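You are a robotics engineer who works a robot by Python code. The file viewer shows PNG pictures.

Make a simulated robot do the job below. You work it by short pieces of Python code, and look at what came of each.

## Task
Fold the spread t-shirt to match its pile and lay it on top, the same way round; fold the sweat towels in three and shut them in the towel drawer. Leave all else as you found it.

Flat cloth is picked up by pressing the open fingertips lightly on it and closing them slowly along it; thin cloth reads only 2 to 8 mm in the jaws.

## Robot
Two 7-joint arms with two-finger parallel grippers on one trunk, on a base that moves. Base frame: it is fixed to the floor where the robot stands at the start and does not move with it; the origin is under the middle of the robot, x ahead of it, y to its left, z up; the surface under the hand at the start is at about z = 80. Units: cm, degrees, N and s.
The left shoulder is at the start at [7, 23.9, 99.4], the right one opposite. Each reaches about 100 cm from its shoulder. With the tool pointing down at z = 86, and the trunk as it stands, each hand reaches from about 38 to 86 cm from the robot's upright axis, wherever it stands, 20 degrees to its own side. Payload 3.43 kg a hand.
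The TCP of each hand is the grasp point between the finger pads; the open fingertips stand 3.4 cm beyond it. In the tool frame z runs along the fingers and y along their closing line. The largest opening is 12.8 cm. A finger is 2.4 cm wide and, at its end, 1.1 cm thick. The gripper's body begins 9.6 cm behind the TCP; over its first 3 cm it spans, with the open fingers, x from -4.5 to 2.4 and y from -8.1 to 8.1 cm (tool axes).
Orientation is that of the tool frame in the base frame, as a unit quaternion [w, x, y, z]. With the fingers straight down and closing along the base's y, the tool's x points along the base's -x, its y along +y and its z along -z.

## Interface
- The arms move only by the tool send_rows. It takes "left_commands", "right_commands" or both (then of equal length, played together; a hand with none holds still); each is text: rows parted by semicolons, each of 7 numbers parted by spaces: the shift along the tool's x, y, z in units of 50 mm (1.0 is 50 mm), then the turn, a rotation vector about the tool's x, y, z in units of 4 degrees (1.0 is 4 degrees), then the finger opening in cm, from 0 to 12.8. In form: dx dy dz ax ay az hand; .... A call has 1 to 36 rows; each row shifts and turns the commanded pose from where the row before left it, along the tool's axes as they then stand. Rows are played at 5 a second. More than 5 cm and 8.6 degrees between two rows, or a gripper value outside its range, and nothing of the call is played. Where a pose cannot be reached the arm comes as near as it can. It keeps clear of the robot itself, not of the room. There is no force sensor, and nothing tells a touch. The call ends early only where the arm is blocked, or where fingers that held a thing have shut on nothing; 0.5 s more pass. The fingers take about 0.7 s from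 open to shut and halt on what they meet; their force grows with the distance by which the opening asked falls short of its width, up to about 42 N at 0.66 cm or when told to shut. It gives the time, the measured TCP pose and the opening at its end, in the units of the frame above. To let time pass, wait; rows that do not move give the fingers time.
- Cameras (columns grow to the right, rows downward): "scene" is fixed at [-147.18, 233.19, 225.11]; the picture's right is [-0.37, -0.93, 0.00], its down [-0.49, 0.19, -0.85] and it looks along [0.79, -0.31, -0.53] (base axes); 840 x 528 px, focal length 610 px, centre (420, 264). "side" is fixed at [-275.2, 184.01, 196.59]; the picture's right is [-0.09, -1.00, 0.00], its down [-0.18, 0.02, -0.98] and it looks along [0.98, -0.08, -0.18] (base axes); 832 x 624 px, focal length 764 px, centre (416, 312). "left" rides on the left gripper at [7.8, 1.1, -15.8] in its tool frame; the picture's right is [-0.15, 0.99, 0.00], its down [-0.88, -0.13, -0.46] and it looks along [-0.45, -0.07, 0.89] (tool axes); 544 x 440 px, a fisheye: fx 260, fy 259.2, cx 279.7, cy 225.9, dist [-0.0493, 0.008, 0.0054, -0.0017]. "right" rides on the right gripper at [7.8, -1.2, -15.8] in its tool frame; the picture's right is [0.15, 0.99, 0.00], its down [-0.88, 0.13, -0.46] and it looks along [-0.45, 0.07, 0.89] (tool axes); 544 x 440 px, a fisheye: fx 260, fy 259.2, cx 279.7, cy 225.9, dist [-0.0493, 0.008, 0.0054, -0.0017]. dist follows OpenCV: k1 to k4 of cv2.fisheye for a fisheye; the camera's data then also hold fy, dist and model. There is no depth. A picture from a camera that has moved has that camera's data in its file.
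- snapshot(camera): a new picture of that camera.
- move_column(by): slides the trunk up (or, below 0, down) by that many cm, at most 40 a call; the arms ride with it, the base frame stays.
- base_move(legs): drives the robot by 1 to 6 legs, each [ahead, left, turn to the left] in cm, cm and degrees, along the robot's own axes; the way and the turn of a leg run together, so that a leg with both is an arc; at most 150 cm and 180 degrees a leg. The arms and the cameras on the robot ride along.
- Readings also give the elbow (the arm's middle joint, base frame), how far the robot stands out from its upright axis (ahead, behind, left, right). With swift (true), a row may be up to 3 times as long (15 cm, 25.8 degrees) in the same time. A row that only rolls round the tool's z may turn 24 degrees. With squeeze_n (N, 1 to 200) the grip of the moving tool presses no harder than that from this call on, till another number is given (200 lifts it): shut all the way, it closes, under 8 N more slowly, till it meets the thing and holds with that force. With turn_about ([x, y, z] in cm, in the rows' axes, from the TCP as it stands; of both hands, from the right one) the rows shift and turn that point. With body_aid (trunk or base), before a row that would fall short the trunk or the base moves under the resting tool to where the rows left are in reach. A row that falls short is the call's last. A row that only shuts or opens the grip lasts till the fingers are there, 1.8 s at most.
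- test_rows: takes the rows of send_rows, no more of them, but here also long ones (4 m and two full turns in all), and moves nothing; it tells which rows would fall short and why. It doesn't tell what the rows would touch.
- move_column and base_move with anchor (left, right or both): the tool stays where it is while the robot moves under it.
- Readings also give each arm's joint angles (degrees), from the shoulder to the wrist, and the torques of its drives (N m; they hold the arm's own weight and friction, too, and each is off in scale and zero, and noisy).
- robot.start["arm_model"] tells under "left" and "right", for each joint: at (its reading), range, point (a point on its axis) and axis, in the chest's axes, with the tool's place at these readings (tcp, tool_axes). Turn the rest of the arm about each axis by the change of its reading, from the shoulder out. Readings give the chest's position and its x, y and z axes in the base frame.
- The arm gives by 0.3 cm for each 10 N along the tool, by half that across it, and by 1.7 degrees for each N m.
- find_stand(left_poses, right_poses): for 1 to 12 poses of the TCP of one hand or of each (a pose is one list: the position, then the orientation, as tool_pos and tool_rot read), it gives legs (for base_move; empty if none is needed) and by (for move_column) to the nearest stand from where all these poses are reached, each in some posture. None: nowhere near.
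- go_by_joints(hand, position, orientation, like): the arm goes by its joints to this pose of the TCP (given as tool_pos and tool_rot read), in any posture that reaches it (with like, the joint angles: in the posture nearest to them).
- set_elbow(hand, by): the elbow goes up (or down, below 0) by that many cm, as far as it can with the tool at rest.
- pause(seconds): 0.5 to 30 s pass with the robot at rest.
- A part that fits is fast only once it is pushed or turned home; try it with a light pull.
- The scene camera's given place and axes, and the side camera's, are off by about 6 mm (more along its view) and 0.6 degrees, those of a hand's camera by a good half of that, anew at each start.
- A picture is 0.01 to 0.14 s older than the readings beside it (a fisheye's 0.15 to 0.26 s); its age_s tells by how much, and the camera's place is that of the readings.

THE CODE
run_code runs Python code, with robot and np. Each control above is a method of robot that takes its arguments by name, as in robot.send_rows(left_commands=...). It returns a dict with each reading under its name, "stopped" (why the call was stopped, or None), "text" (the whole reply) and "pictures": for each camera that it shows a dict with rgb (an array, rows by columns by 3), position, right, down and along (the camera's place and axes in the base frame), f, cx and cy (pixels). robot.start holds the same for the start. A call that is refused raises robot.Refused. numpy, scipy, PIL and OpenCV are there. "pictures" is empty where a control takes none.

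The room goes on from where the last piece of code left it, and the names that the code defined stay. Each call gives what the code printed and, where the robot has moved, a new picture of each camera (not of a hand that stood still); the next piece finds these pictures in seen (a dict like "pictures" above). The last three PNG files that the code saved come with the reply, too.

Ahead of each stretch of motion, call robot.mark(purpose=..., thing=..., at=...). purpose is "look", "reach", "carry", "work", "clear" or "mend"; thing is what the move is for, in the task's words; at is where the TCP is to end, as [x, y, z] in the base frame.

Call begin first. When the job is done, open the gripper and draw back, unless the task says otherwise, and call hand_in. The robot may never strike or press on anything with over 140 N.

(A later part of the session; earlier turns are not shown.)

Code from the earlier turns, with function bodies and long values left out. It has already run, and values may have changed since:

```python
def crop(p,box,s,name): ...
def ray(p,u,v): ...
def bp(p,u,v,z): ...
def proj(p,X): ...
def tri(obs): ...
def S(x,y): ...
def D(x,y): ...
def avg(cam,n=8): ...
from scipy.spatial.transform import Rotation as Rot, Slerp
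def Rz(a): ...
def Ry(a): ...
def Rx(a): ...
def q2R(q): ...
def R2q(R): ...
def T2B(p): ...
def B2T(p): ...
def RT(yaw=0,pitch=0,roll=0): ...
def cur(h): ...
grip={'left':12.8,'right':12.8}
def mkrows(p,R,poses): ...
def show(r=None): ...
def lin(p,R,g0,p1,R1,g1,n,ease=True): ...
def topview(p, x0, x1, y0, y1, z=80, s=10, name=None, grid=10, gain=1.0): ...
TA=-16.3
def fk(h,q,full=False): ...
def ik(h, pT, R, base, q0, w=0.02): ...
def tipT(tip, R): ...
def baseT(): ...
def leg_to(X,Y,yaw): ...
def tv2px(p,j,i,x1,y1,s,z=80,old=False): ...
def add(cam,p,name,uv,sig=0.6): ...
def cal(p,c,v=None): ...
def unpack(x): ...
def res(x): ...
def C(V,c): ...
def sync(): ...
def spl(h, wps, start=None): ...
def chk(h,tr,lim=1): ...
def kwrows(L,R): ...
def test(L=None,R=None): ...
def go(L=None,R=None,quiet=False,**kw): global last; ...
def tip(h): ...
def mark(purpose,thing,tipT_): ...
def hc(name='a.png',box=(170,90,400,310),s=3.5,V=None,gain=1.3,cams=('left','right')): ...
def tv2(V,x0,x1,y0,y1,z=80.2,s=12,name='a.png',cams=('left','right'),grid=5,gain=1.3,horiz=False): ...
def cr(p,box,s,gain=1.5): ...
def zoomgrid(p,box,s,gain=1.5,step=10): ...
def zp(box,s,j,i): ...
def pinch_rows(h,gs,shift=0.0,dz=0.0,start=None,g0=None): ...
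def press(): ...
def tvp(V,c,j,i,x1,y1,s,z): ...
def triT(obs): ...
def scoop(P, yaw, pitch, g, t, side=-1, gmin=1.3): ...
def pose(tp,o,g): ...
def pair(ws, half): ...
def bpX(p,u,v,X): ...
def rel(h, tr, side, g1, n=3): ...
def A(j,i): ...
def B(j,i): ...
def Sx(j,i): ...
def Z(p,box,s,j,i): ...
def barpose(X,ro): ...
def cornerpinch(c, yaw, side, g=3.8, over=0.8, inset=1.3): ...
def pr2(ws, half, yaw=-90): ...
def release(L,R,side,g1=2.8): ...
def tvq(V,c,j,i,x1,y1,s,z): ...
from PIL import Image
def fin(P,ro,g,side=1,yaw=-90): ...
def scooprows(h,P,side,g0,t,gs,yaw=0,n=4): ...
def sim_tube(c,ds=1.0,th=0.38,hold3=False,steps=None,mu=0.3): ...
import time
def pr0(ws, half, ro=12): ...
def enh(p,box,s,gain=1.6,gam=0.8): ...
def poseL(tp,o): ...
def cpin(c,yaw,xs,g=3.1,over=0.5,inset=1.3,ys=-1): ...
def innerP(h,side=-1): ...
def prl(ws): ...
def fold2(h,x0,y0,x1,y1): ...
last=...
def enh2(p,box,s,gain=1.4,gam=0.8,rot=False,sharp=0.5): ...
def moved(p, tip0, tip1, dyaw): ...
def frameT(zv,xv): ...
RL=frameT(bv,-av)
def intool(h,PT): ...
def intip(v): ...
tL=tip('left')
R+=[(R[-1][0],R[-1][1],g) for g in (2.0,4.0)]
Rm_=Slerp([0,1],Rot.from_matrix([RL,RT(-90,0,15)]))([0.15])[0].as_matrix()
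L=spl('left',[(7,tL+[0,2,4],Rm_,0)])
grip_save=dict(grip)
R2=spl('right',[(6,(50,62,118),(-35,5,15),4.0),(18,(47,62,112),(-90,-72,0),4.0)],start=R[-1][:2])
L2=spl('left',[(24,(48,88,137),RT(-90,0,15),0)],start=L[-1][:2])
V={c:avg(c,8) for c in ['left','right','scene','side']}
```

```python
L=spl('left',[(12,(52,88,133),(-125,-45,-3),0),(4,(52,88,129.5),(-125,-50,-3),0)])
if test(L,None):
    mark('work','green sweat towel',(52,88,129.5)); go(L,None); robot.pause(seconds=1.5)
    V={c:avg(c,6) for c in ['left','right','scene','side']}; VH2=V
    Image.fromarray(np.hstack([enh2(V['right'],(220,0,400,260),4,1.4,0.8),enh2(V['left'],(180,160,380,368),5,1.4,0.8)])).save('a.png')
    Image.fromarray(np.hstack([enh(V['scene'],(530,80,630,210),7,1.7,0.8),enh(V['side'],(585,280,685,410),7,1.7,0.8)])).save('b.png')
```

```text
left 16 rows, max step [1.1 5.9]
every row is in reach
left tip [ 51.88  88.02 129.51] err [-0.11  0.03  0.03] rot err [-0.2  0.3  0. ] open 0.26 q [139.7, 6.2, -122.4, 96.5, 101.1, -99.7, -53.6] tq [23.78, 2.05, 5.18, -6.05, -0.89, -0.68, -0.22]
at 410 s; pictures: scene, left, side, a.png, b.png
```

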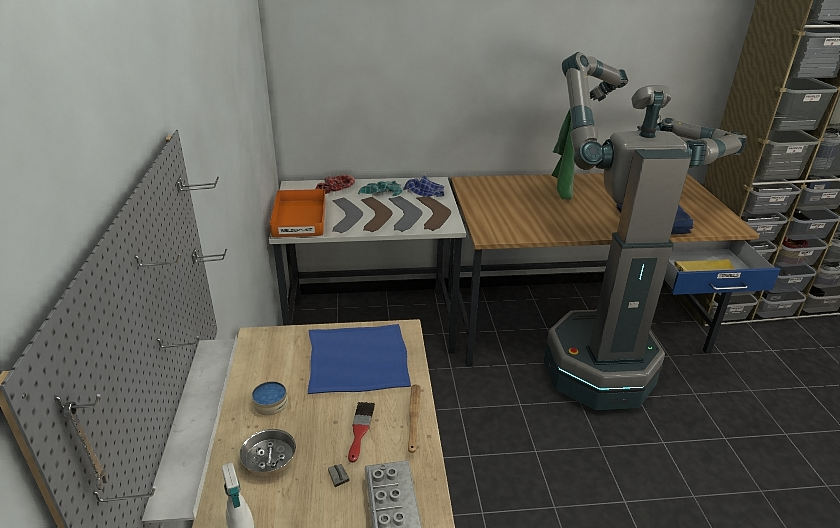

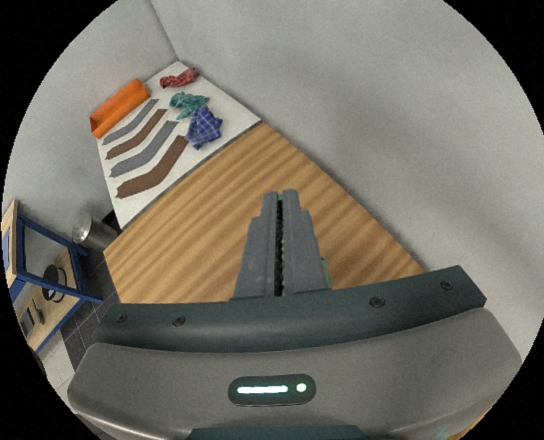

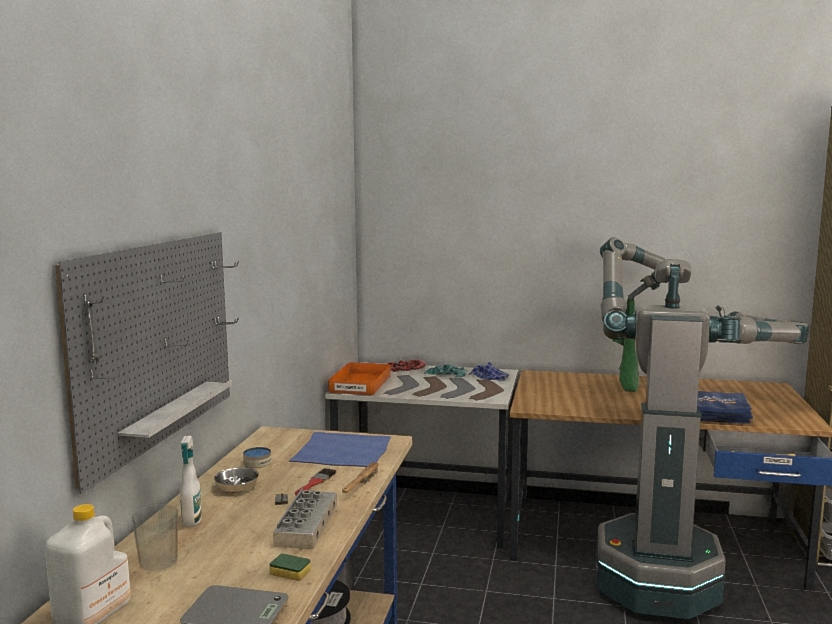

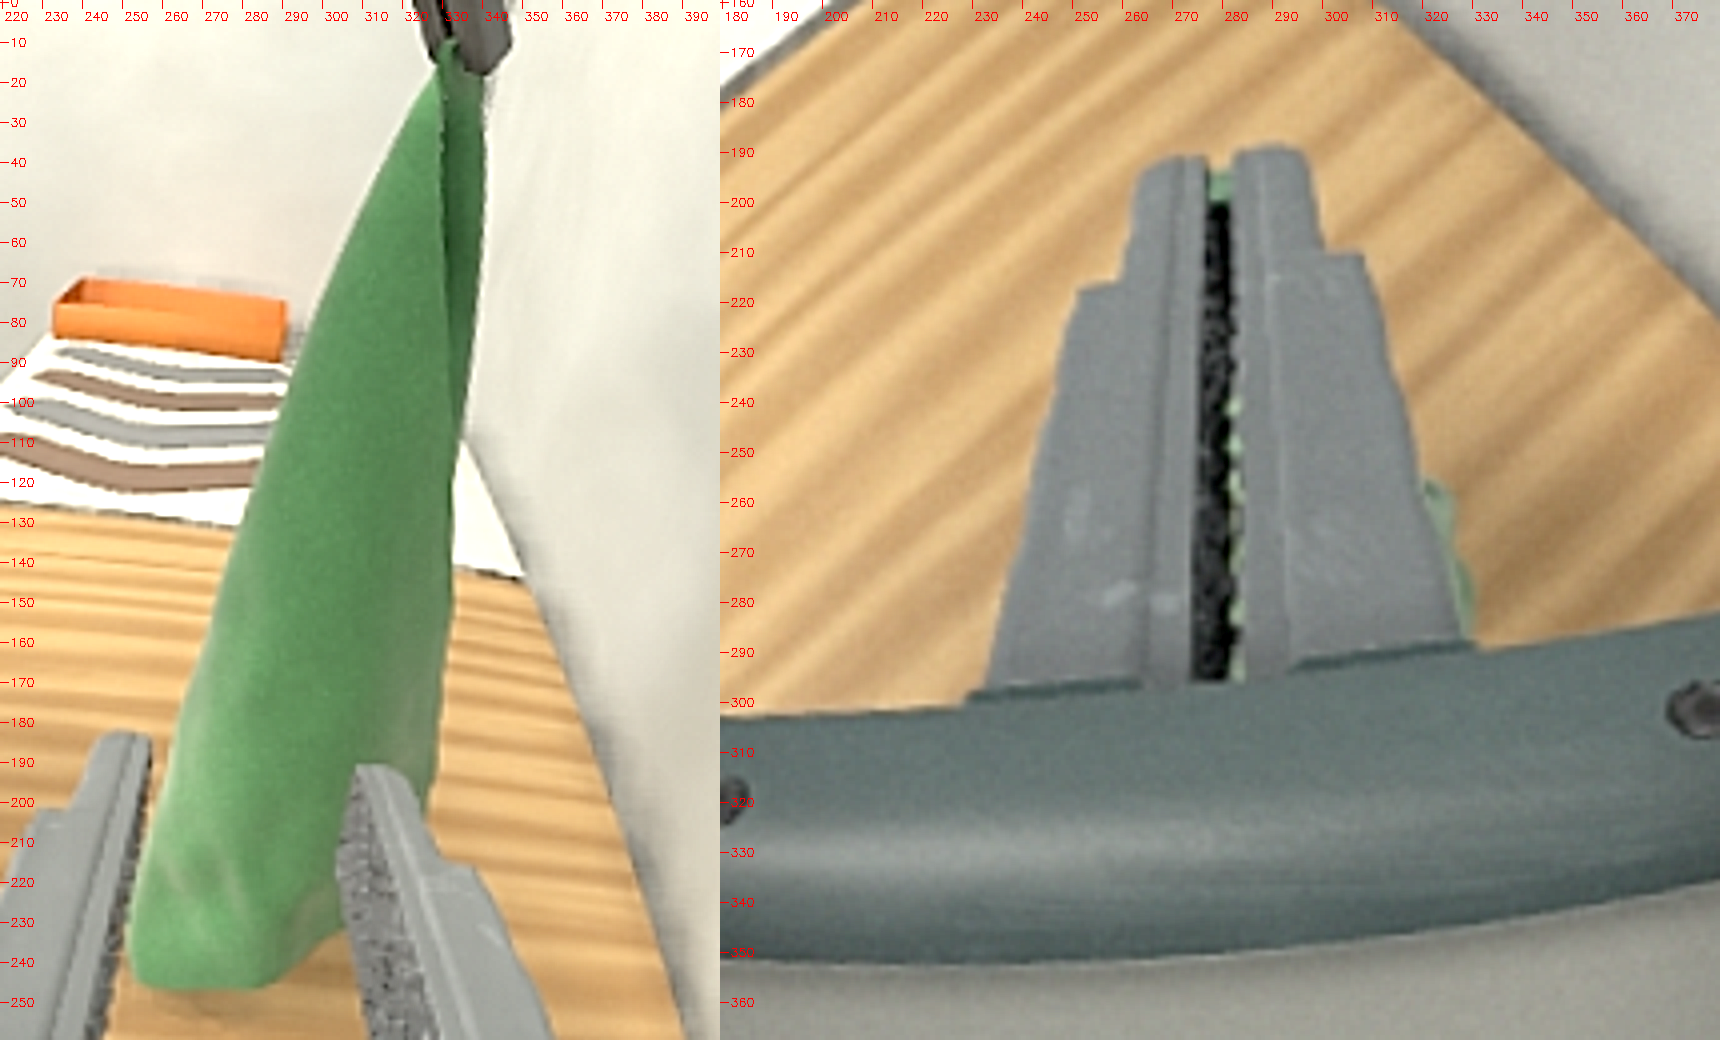

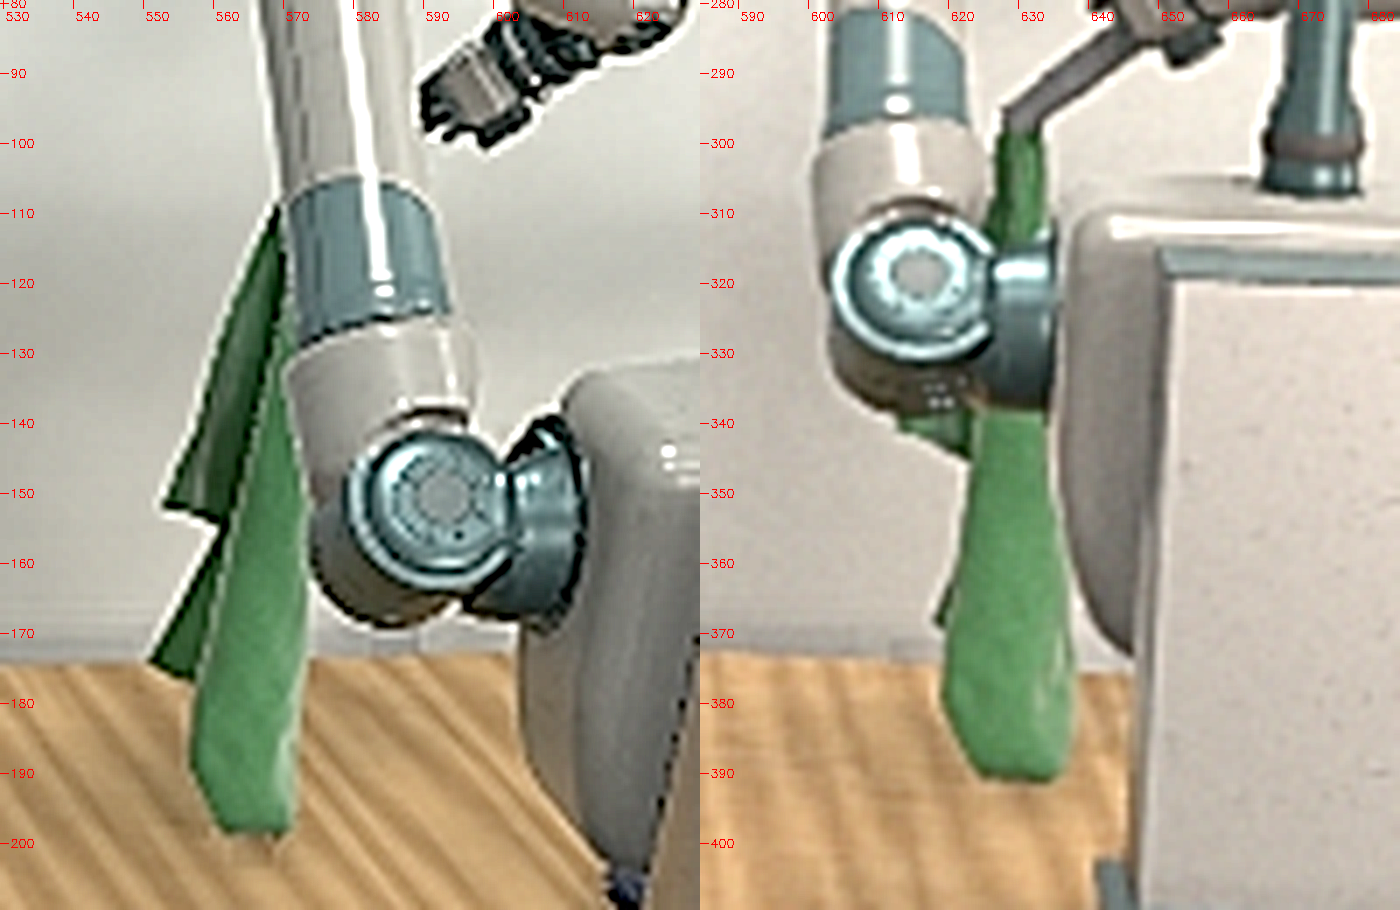

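```python
ps=C(V,'scene');pd=C(V,'side');tL=tip('left')
for n,a,b in [('P1',(552.5,152.2),(612,341)),('long corner',(550.5,174.5),(617.5,369))]:
    X=triT([(ps,*a),(pd,*b)]); print(n,X,X[0]-tL,np.linalg.norm(X[0]-tL))
Lr=spl('left',[(8,(50,89,134),(-75,-12,14),0),(10,(49,90,134),(0,16,0),0),(8,(48,90,133.5),(55,-14,-14),0),(7,(47,90,129.7),(85,-50,-4),0)])
test(Lr,None)
```

```text
P1 (array([ 48.4,  96. , 106.3]), array([0.08, 0.08])) [ -3.47776614   7.98360326 -23.21081589] 24.790618235002686
long corner (array([59. , 91.8, 88.6]), array([0.12, 0.12])) [  7.12223386   3.78360326 -40.91081589] 41.69816213352915
left 33 rows, max step [1. 9.]
every row is in reach
at 411 s; pictures: scene, side
```

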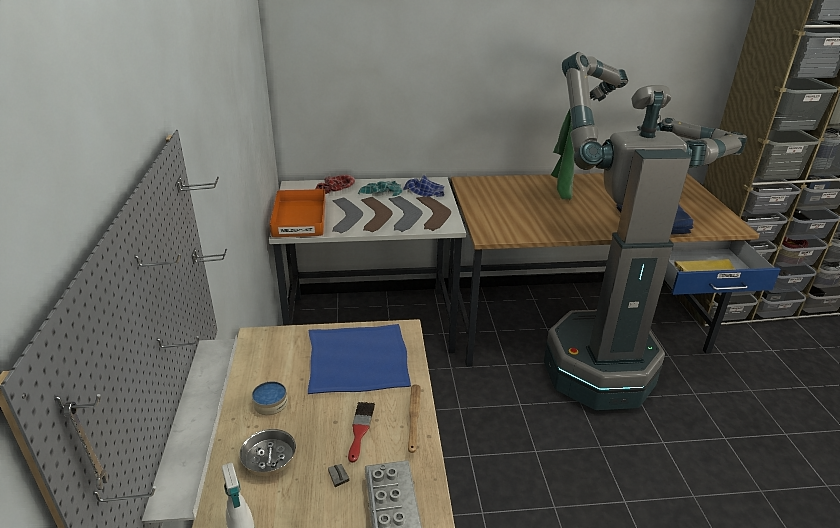

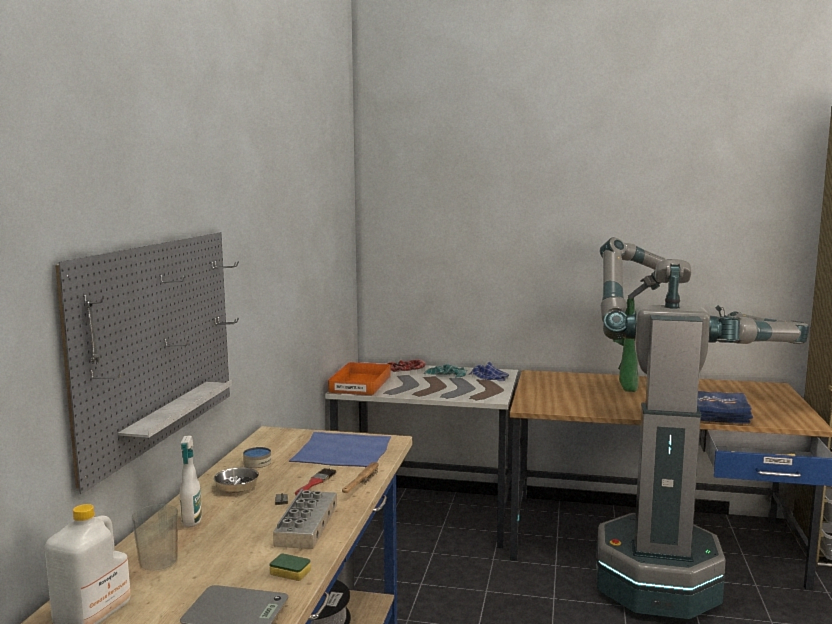

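```python
show()
```

```text
left T [ 50.54  85.79 131.71] ypr [-125.1  -49.6   -3.1] open 0.26 q [139.7, 6.2, -122.4, 96.5, 101.1, -99.7, -53.6] elbT [ 26.  99. 157.]
right T [ 46.88  58.71 113.07] ypr [-89. -72.   1.] open 3.96 q [77.9, 58.2, -80.6, 104.8, -32.0, 47.7, -72.0] elbT [ 21.  15. 121.]
t 406.3 stopped None baseT [-10.5  73.8] -0.6 chest z 125.38
at 411 s; pictures: none, as the robot has not moved
```

```python
V={c:avg(c,6) for c in ['scene','side','left','right']}
for c in V: print(c, proj(C(V,c),T2B(tip('left'))).round(0), proj(C(V,c),T2B([48.4,96.0,106.3])).round(0))
a=Image.fromarray(V['scene']['rgb']);b=Image.fromarray(V['side']['rgb'])
im=Image.new('RGB',(840+832,624));im.paste(a,(0,0));im.paste(b,(840,0));im.save('a.png')
im=Image.new('RGB',(1088,440));im.paste(Image.fromarray(V['left']['rgb']),(0,0));im.paste(Image.fromarray(V['right']['rgb']),(544,0));im=im.resize((1632,660),Image.LANCZOS);im.save('b.png')
```

```text
scene [572. 107.] [553. 152.]
side [629. 297.] [612. 341.]
left [276. 202.] [253. 247.]
right [337.  12.] [290. 117.]
at 411 s; pictures: a.png, b.png
```

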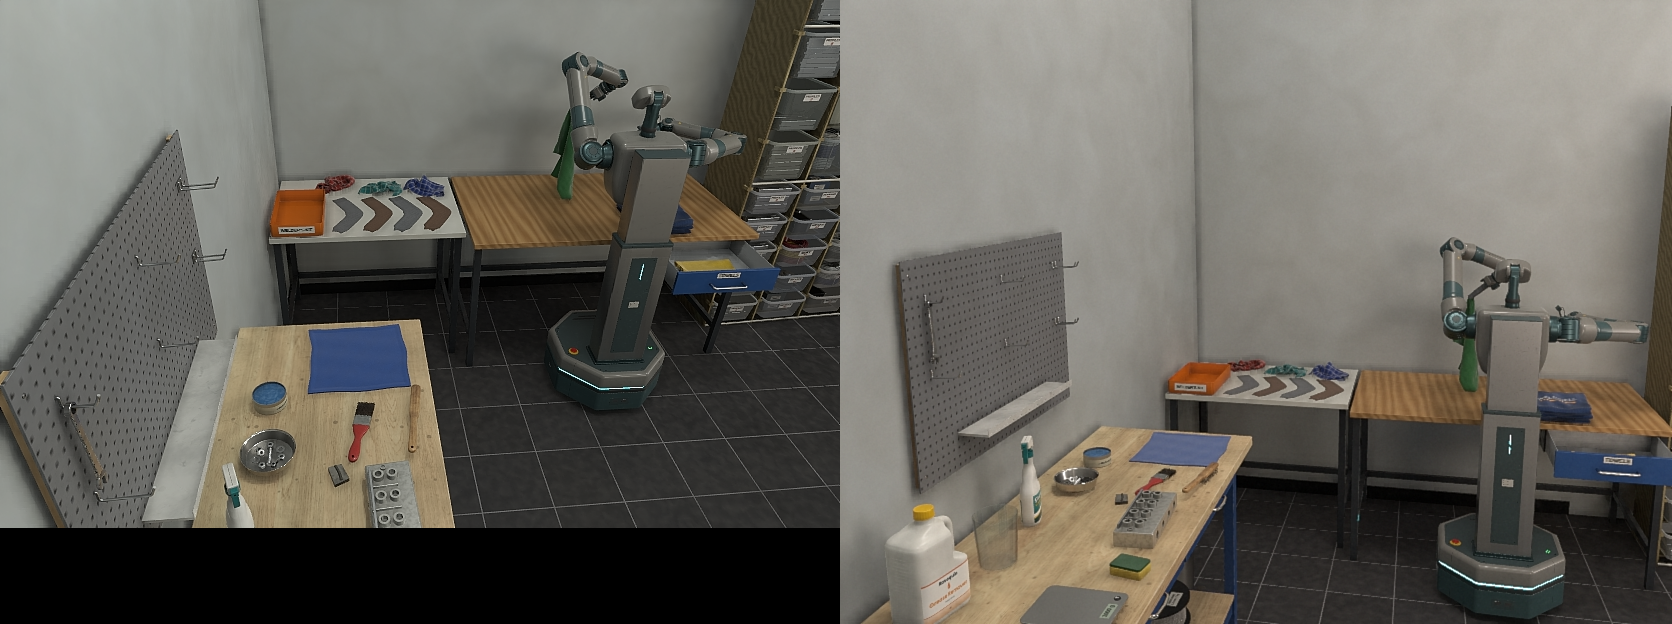

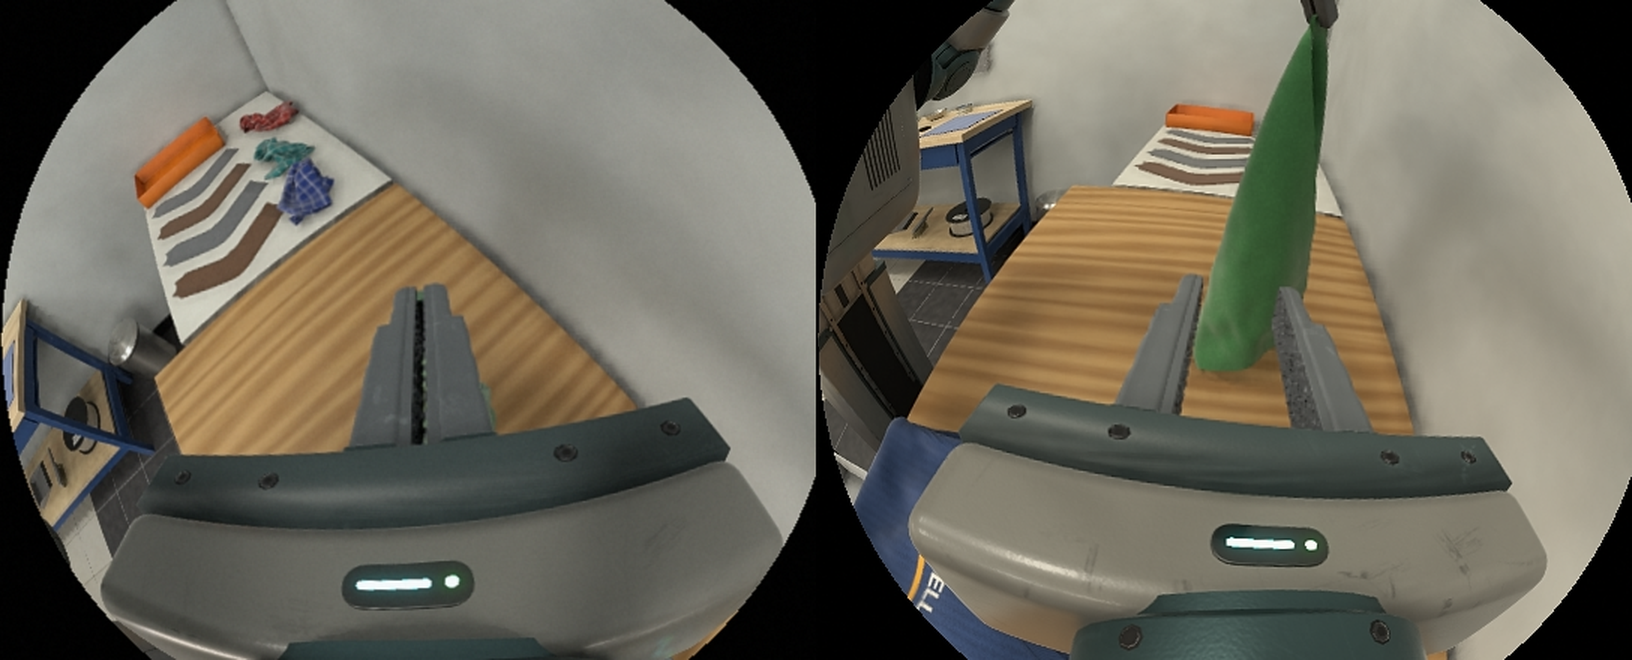

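```python
def reach(h,tr):
    return robot.test_rows(**kwrows(**({'L':tr,'R':None} if h=='left' else {'L':None,'R':tr})))['text']
for endyaw,X in[(60,42),(50,40),(40,38),(60,38)]:
    Lr=spl('left',[(8,(49,89,134),(-78,-16,12),0),(9,(46,89,134),(-15,6,2),0),(8,(X+1,89,133.5),(endyaw-25,-18,-8),0),(7,(X,89,131),(endyaw,-48,-2),0)])
    print(endyaw,X,chk('left',Lr),reach('left',Lr)[:400])
```

```text
60 42 [1.  8.2] every row is in reach
50 40 [1.  8.2] every row is in reach
40 38 [1.  8.2] every row is in reach
60 38 [1.  8.2] every row is in reach
at 411 s; pictures: scene, side
```

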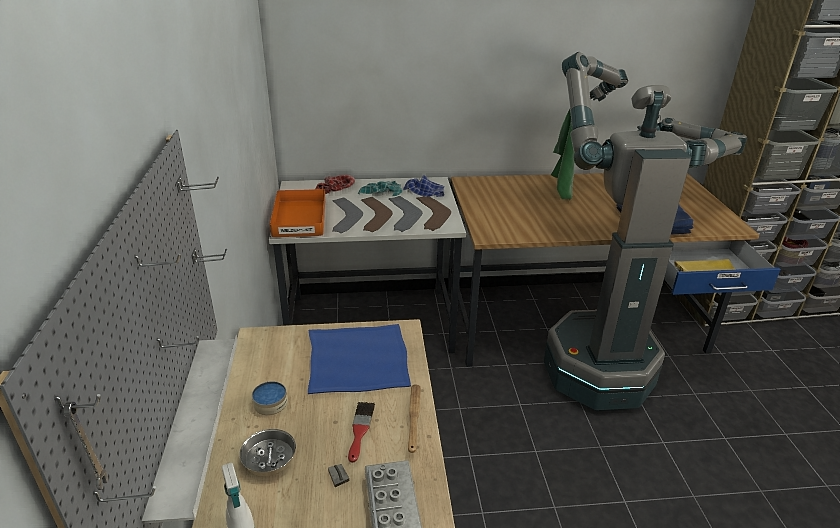

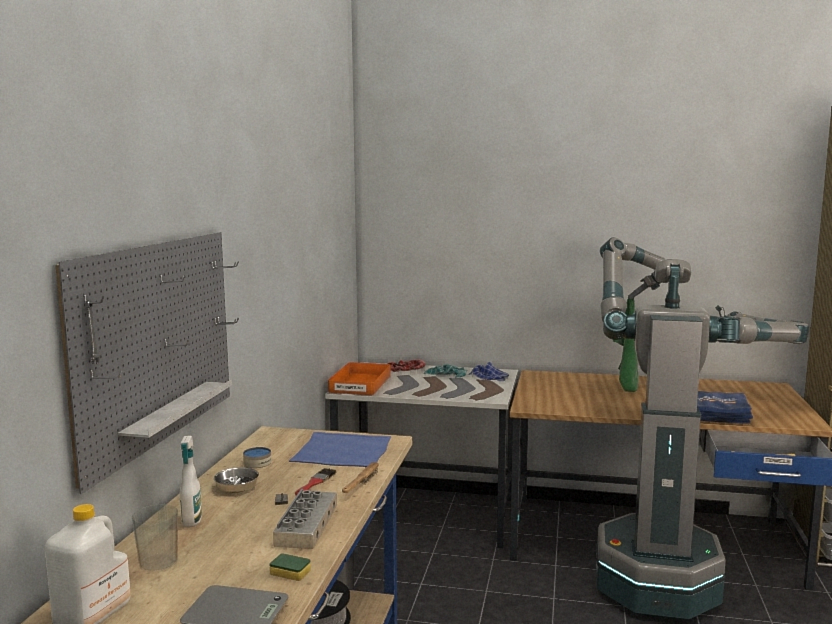

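```python
for endyaw,X,pm in[(45,38,-40),(45,38,-28),(45,36,-40),(45,40,-20)]:
    Lr=spl('left',[(9,(46,88,132),(-70,(pm-50)/2,0),0),(9,(X+2,88,132.5),(-12,pm,0),0),(9,(X,88,131.5),(endyaw,-48,-2),0)])
    print(endyaw,X,pm,chk('left',Lr),reach('left',Lr)[:600])
for az in(270,285,300):
    P1=np.array([38+8.7*np.cos(np.radians(az)),88+8.7*np.sin(np.radians(az)),107])
    d=np.array([np.cos(np.radians(az)),np.sin(np.radians(az)),0.36])
    Rr=spl('right',[(10,P1+8*d,(az-360,-70,0),4),(5,P1-2*d,(az-360,-70,0),4)])
    print(az,chk('right',Rr),reach('right',Rr)[:400])
```

```text
45 38 -40 [0.6 7.9] left hand would fall short: row 11, 12, 13, 14, 15, 16, 17, 18, 19, 20, 21, 22, 23, 24, 25 (row 11: joint 3, 6 at its end (1 is at the shoulder); short by 0.5 cm and 7.0 degrees; another posture of the arm reaches the last pose; with body_aid the robot looks for a place from which the rows are in reach)
45 38 -28 [0.7 8.3] every row is in reach
45 36 -40 [0.9 7.9] left hand would fall short: row 11, 12, 13, 14, 15, 17, 19, 20, 21, 22, 23, 24, 26 (row 11: joint 3, 6 at its end (1 is at the shoulder); short by 0.7 cm and 7.0 degrees; another posture of the arm reaches the last pose; with body_aid the robot looks for a place from which the rows are in reach)
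45 40 -20 [0.7 8.7] every row is in reach
270 [2.6 0.3] every row is in reach
285 [2.6 2. ] every row is in reach
300 [2.6 3.9] every row is in reach
at 411 s; pictures: scene, side
```

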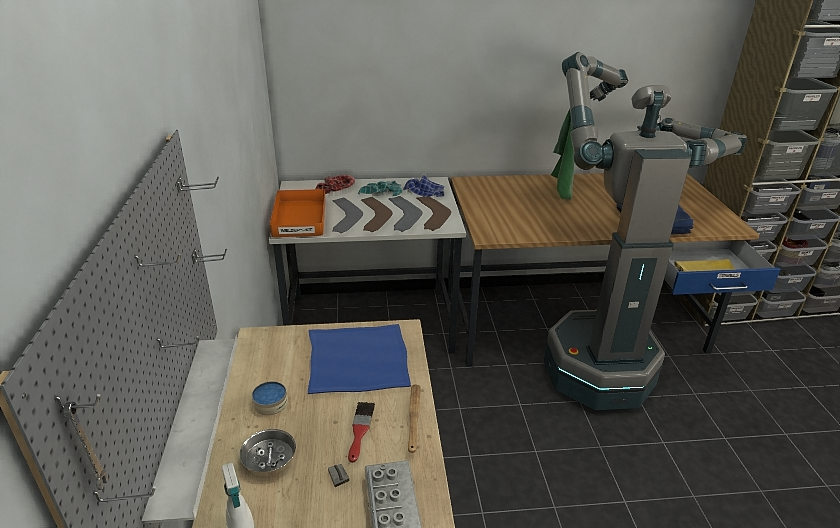

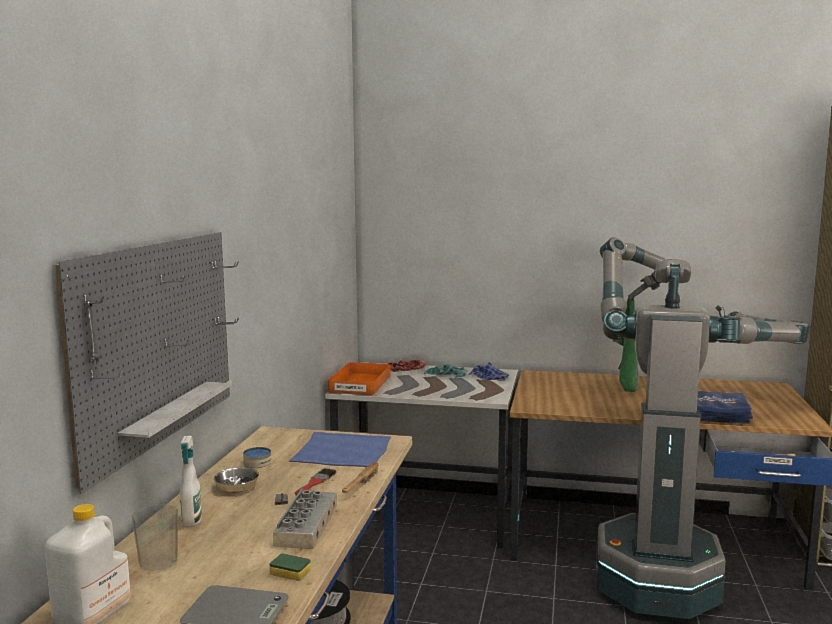

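```python
Lr=spl('left',[(10,(46,88,132),(-70,-39,0),0),(10,(40,88,132.5),(-14,-28,0),0),(10,(38,88,131.3),(40,-48,-2),0)])
if test(Lr):
    mark('work','green sweat towel',(38,88,131.3)); go(Lr)
    V={c:avg(c,2) for c in ['scene','side','left','right']}
    Image.fromarray(enh(V['right'],(100,0,420,300),3,1.3,0.9)).save('a.png')
```

```text
left 30 rows, max step [0.6 7.1]
every row is in reach
left tip [ 37.85  88.05 131.39] err [-0.14  0.05  0.08] rot err [0.1 0.4 0.1] open 0.26 q [121.4, 40.7, -103.2, 85.6, 161.8, -98.3, 93.7] tq [24.6, -5.23, 8.86, -3.22, 0.74, 0.06, 0.0]
at 418 s; pictures: scene, left, side, a.png
```

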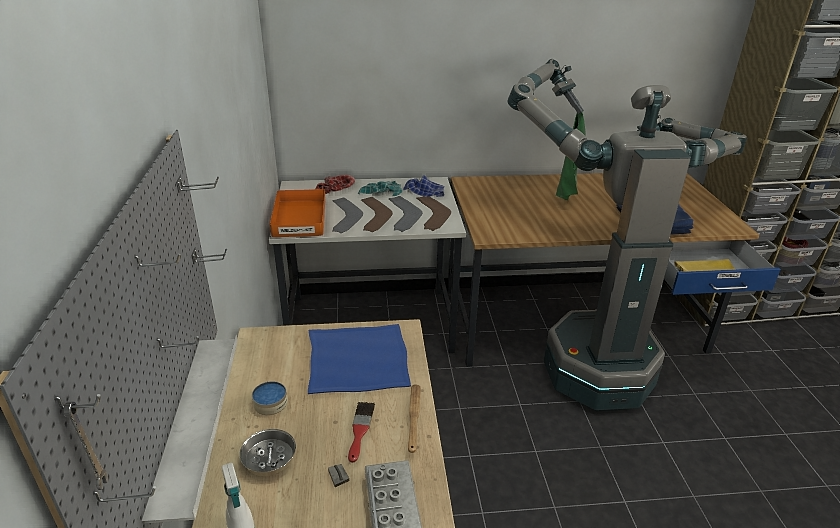

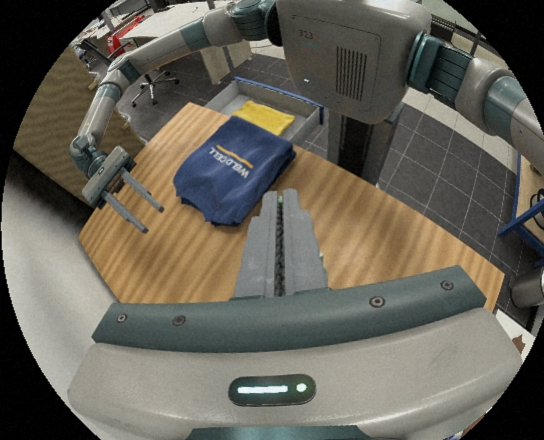

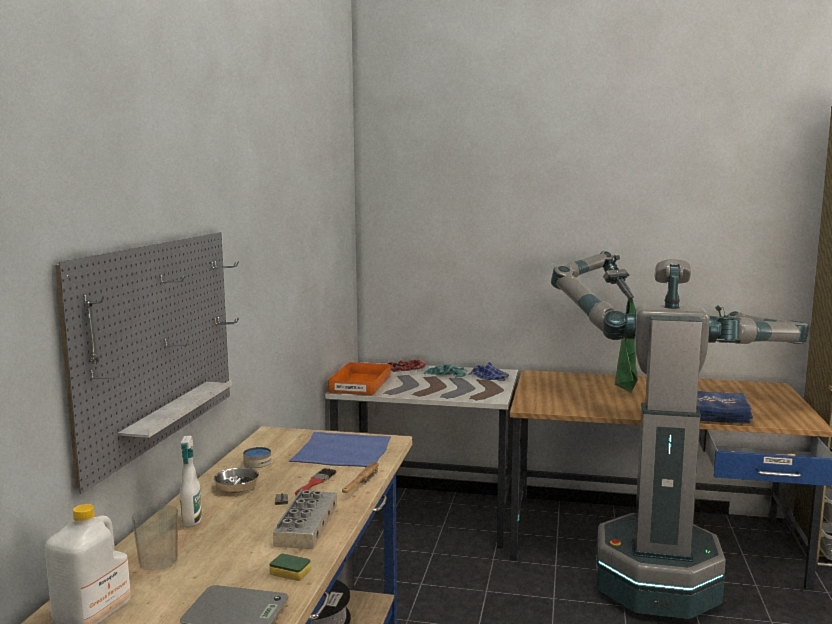

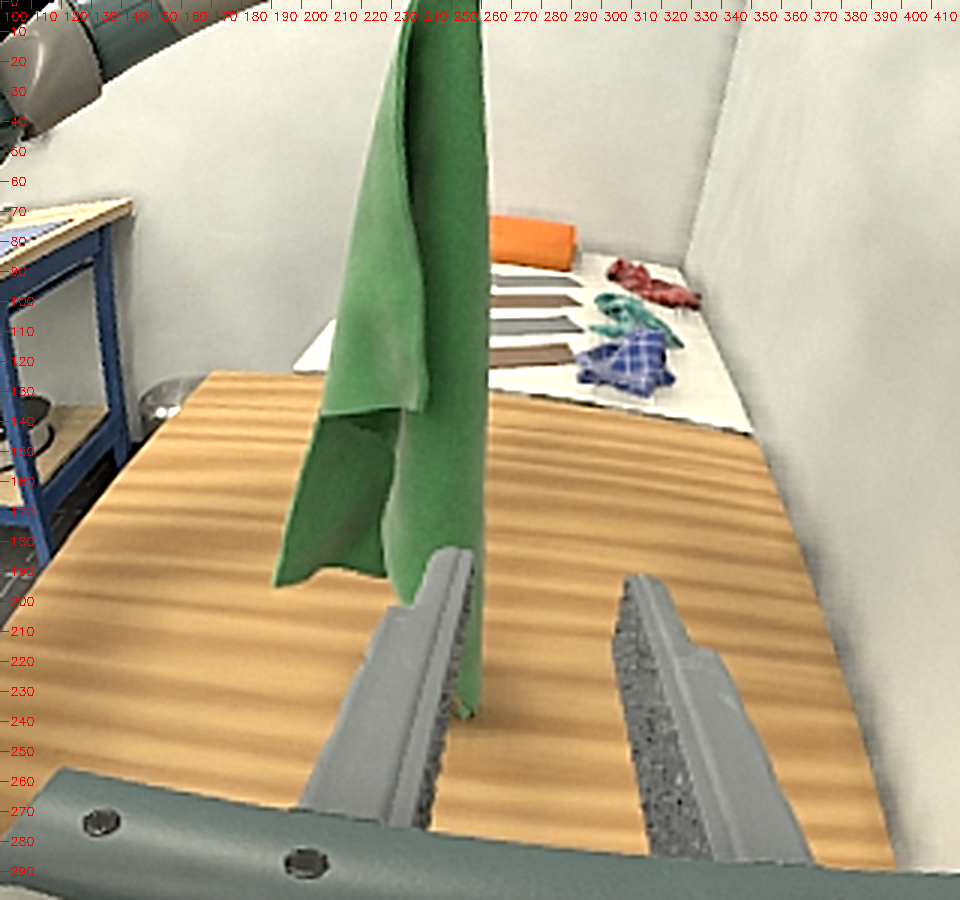

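```python
V={c:avg(c,4) for c in ['right','scene','side']}
Image.fromarray(enh(V['right'],(150,0,330,260),4,1.3,0.9)).save('a.png')
Image.fromarray(np.hstack([enh(V['scene'],(540,90,620,210),7,1.8,0.8),enh(V['side'],(590,280,670,400),7,1.8,0.8)])).save('b.png')
for c in V: print(c,[proj(C(V,c),T2B(p)).round(0) for p in [tip('left'),(38,80,108),(33,84,108)]])
```

```text
right [array([245., -12.]), array([221., 137.]), array([198., 124.])]
scene [array([581., 112.]), array([589., 156.]), array([585., 160.])]
side [array([631., 298.]), array([645., 344.]), array([638., 345.])]
at 421 s; pictures: a.png, b.png
```

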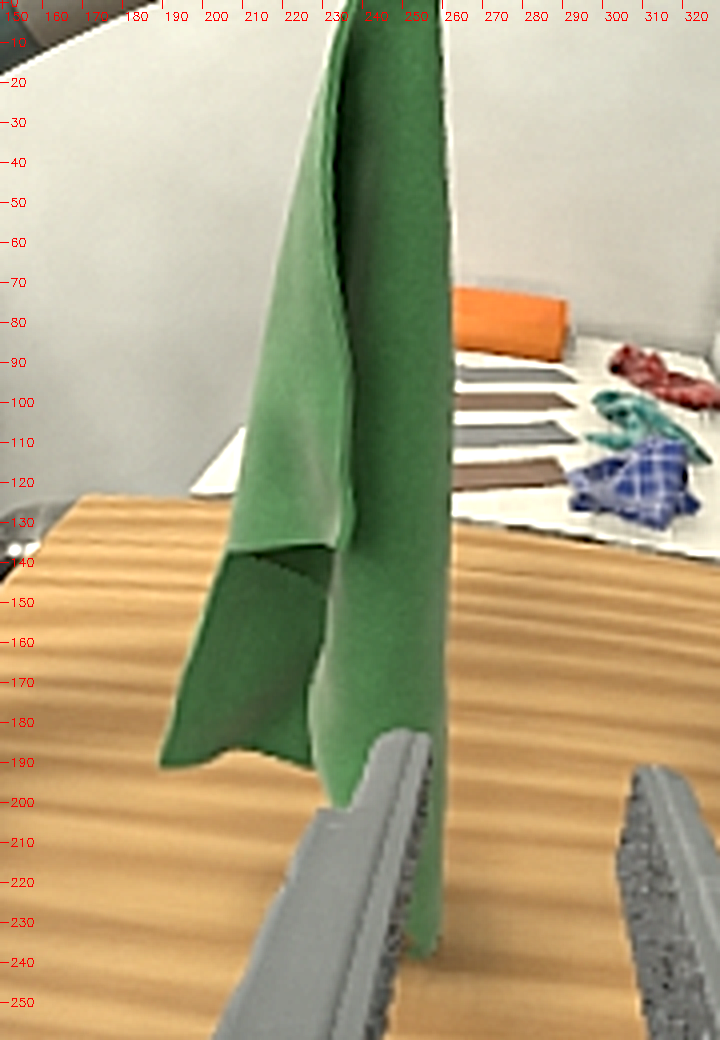

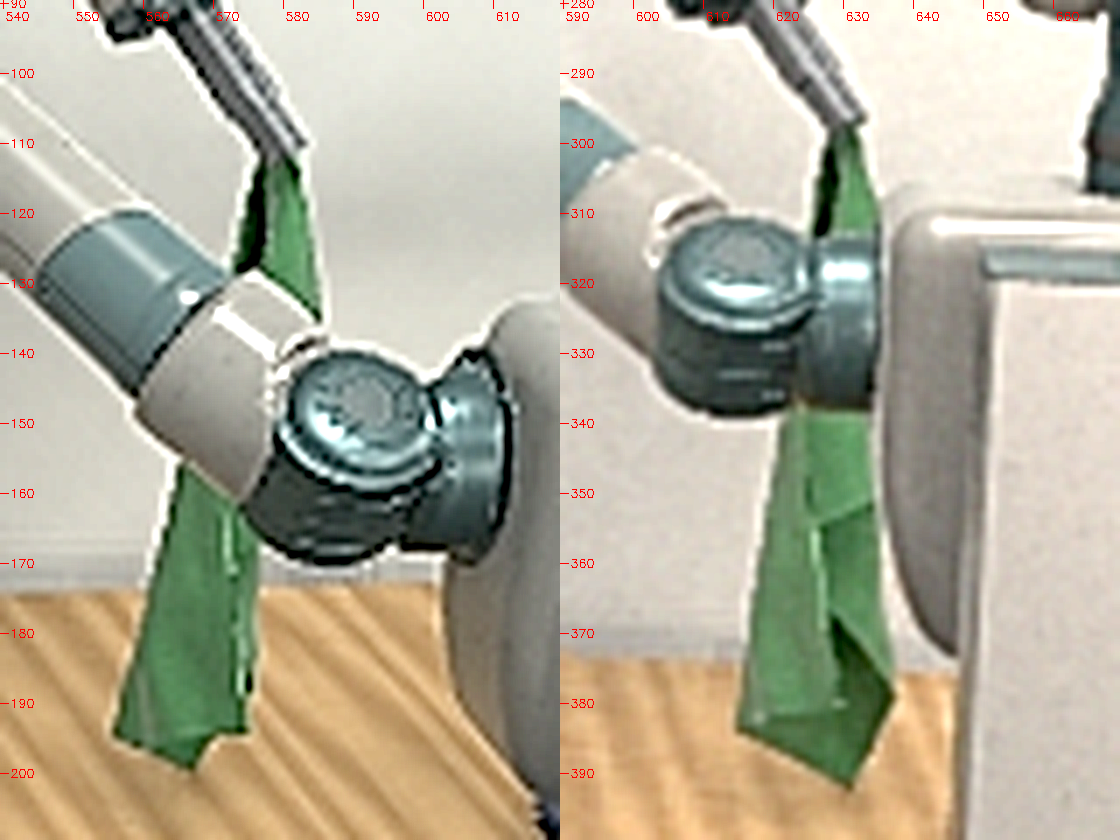

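```python
cR=C(V,'right')
def onray(c,u,v,Y):
    o=B2T(np.array(c['position'])); d=ray(c,u,v)@Rz(TA); return o+d*(Y-o[1])/d[1]
for Y in(78,79,80,81,82,83,84,85):
    p=onray(cR,235.5,136,Y); print(Y,p.round(1),np.linalg.norm(p-tip('left')).round(1),proj(C(V,'side'),T2B(p)).round(1))
print(triT([(cR,206,137),(C(V,'side'),625,355)]))
print(triT([(cR,206,137),(C(V,'side'),630,353)]))
print(triT([(cR,256,239),(C(V,'side'),631,392),(C(V,'scene'),565,200)]))
for i in range(4):
    p=avg('right',1); Image.fromarray(enh(p,(180,90,280,200),4,1.3,0.9)).save(f't{i}.png'); import time; time.sleep(0.5)
Image.fromarray(np.hstack([np.array(Image.open(f't{i}.png')) for i in range(4)])).save('a.png')
import os
for i in range(4): os.remove(f't{i}.png')
```

```text
78 [ 40.5  78.  109.4] 24.4 [649.  340.2]
79 [ 40.3  79.  108.9] 24.4 [647.  341.1]
80 [ 40.1  80.  108.3] 24.5 [644.9 342.1]
81 [ 40.   81.  107.8] 24.7 [642.9 343. ]
82 [ 39.8  82.  107.3] 24.9 [640.8 343.9]
83 [ 39.7  83.  106.8] 25.1 [638.8 344.9]
84 [ 39.5  84.  106.3] 25.4 [636.7 345.8]
85 [ 39.4  85.  105.8] 25.8 [634.7 346.8]
(array([ 32.8,  89.9, 102.7]), array([0.14, 0.14]))
(array([ 33.4,  87.6, 103.8]), array([0.02, 0.02]))
(array([45.1, 85.8, 79.7]), array([0.11, 0.62, 0.62]))
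at 421 s; pictures: a.png
```

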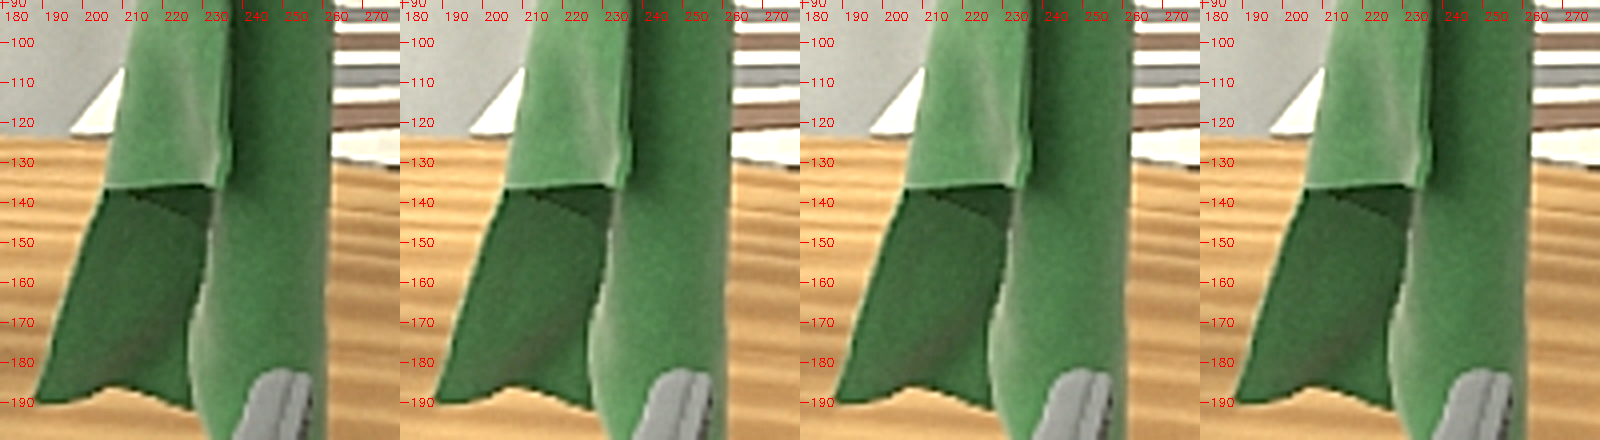

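```python
V1={c:avg(c,6) for c in ['right','side']}
Rr=spl('right',[(7,(45,72.5,111),(-60,-68,0),3.6)])
if test(None,Rr):
    mark('reach','green sweat towel',(40,81,107.5)); go(None,Rr)
    V2={c:avg(c,6) for c in ['right','side','left']}
    Image.fromarray(enh(V2['right'],(170,0,390,260),4,1.3,0.9)).save('a.png')
    Image.fromarray(enh(V1['right'],(190,90,270,170),10,1.3,0.9)).save('b.png')
```

```text
right 7 rows, max step [2.1 5.7]
every row is in reach
right tip [ 44.92  72.47 111.02] err [-0.09 -0.04  0.02] rot err [ 0.1 -0.1 -0.2] open 3.66 q [82.3, 35.2, -83.2, 85.4, -30.2, 72.7, -81.0] tq [28.1, 1.21, 11.37, 0.95, 0.98, 0.11, 0.12]
at 424 s; pictures: scene, right, side, a.png, b.png
```

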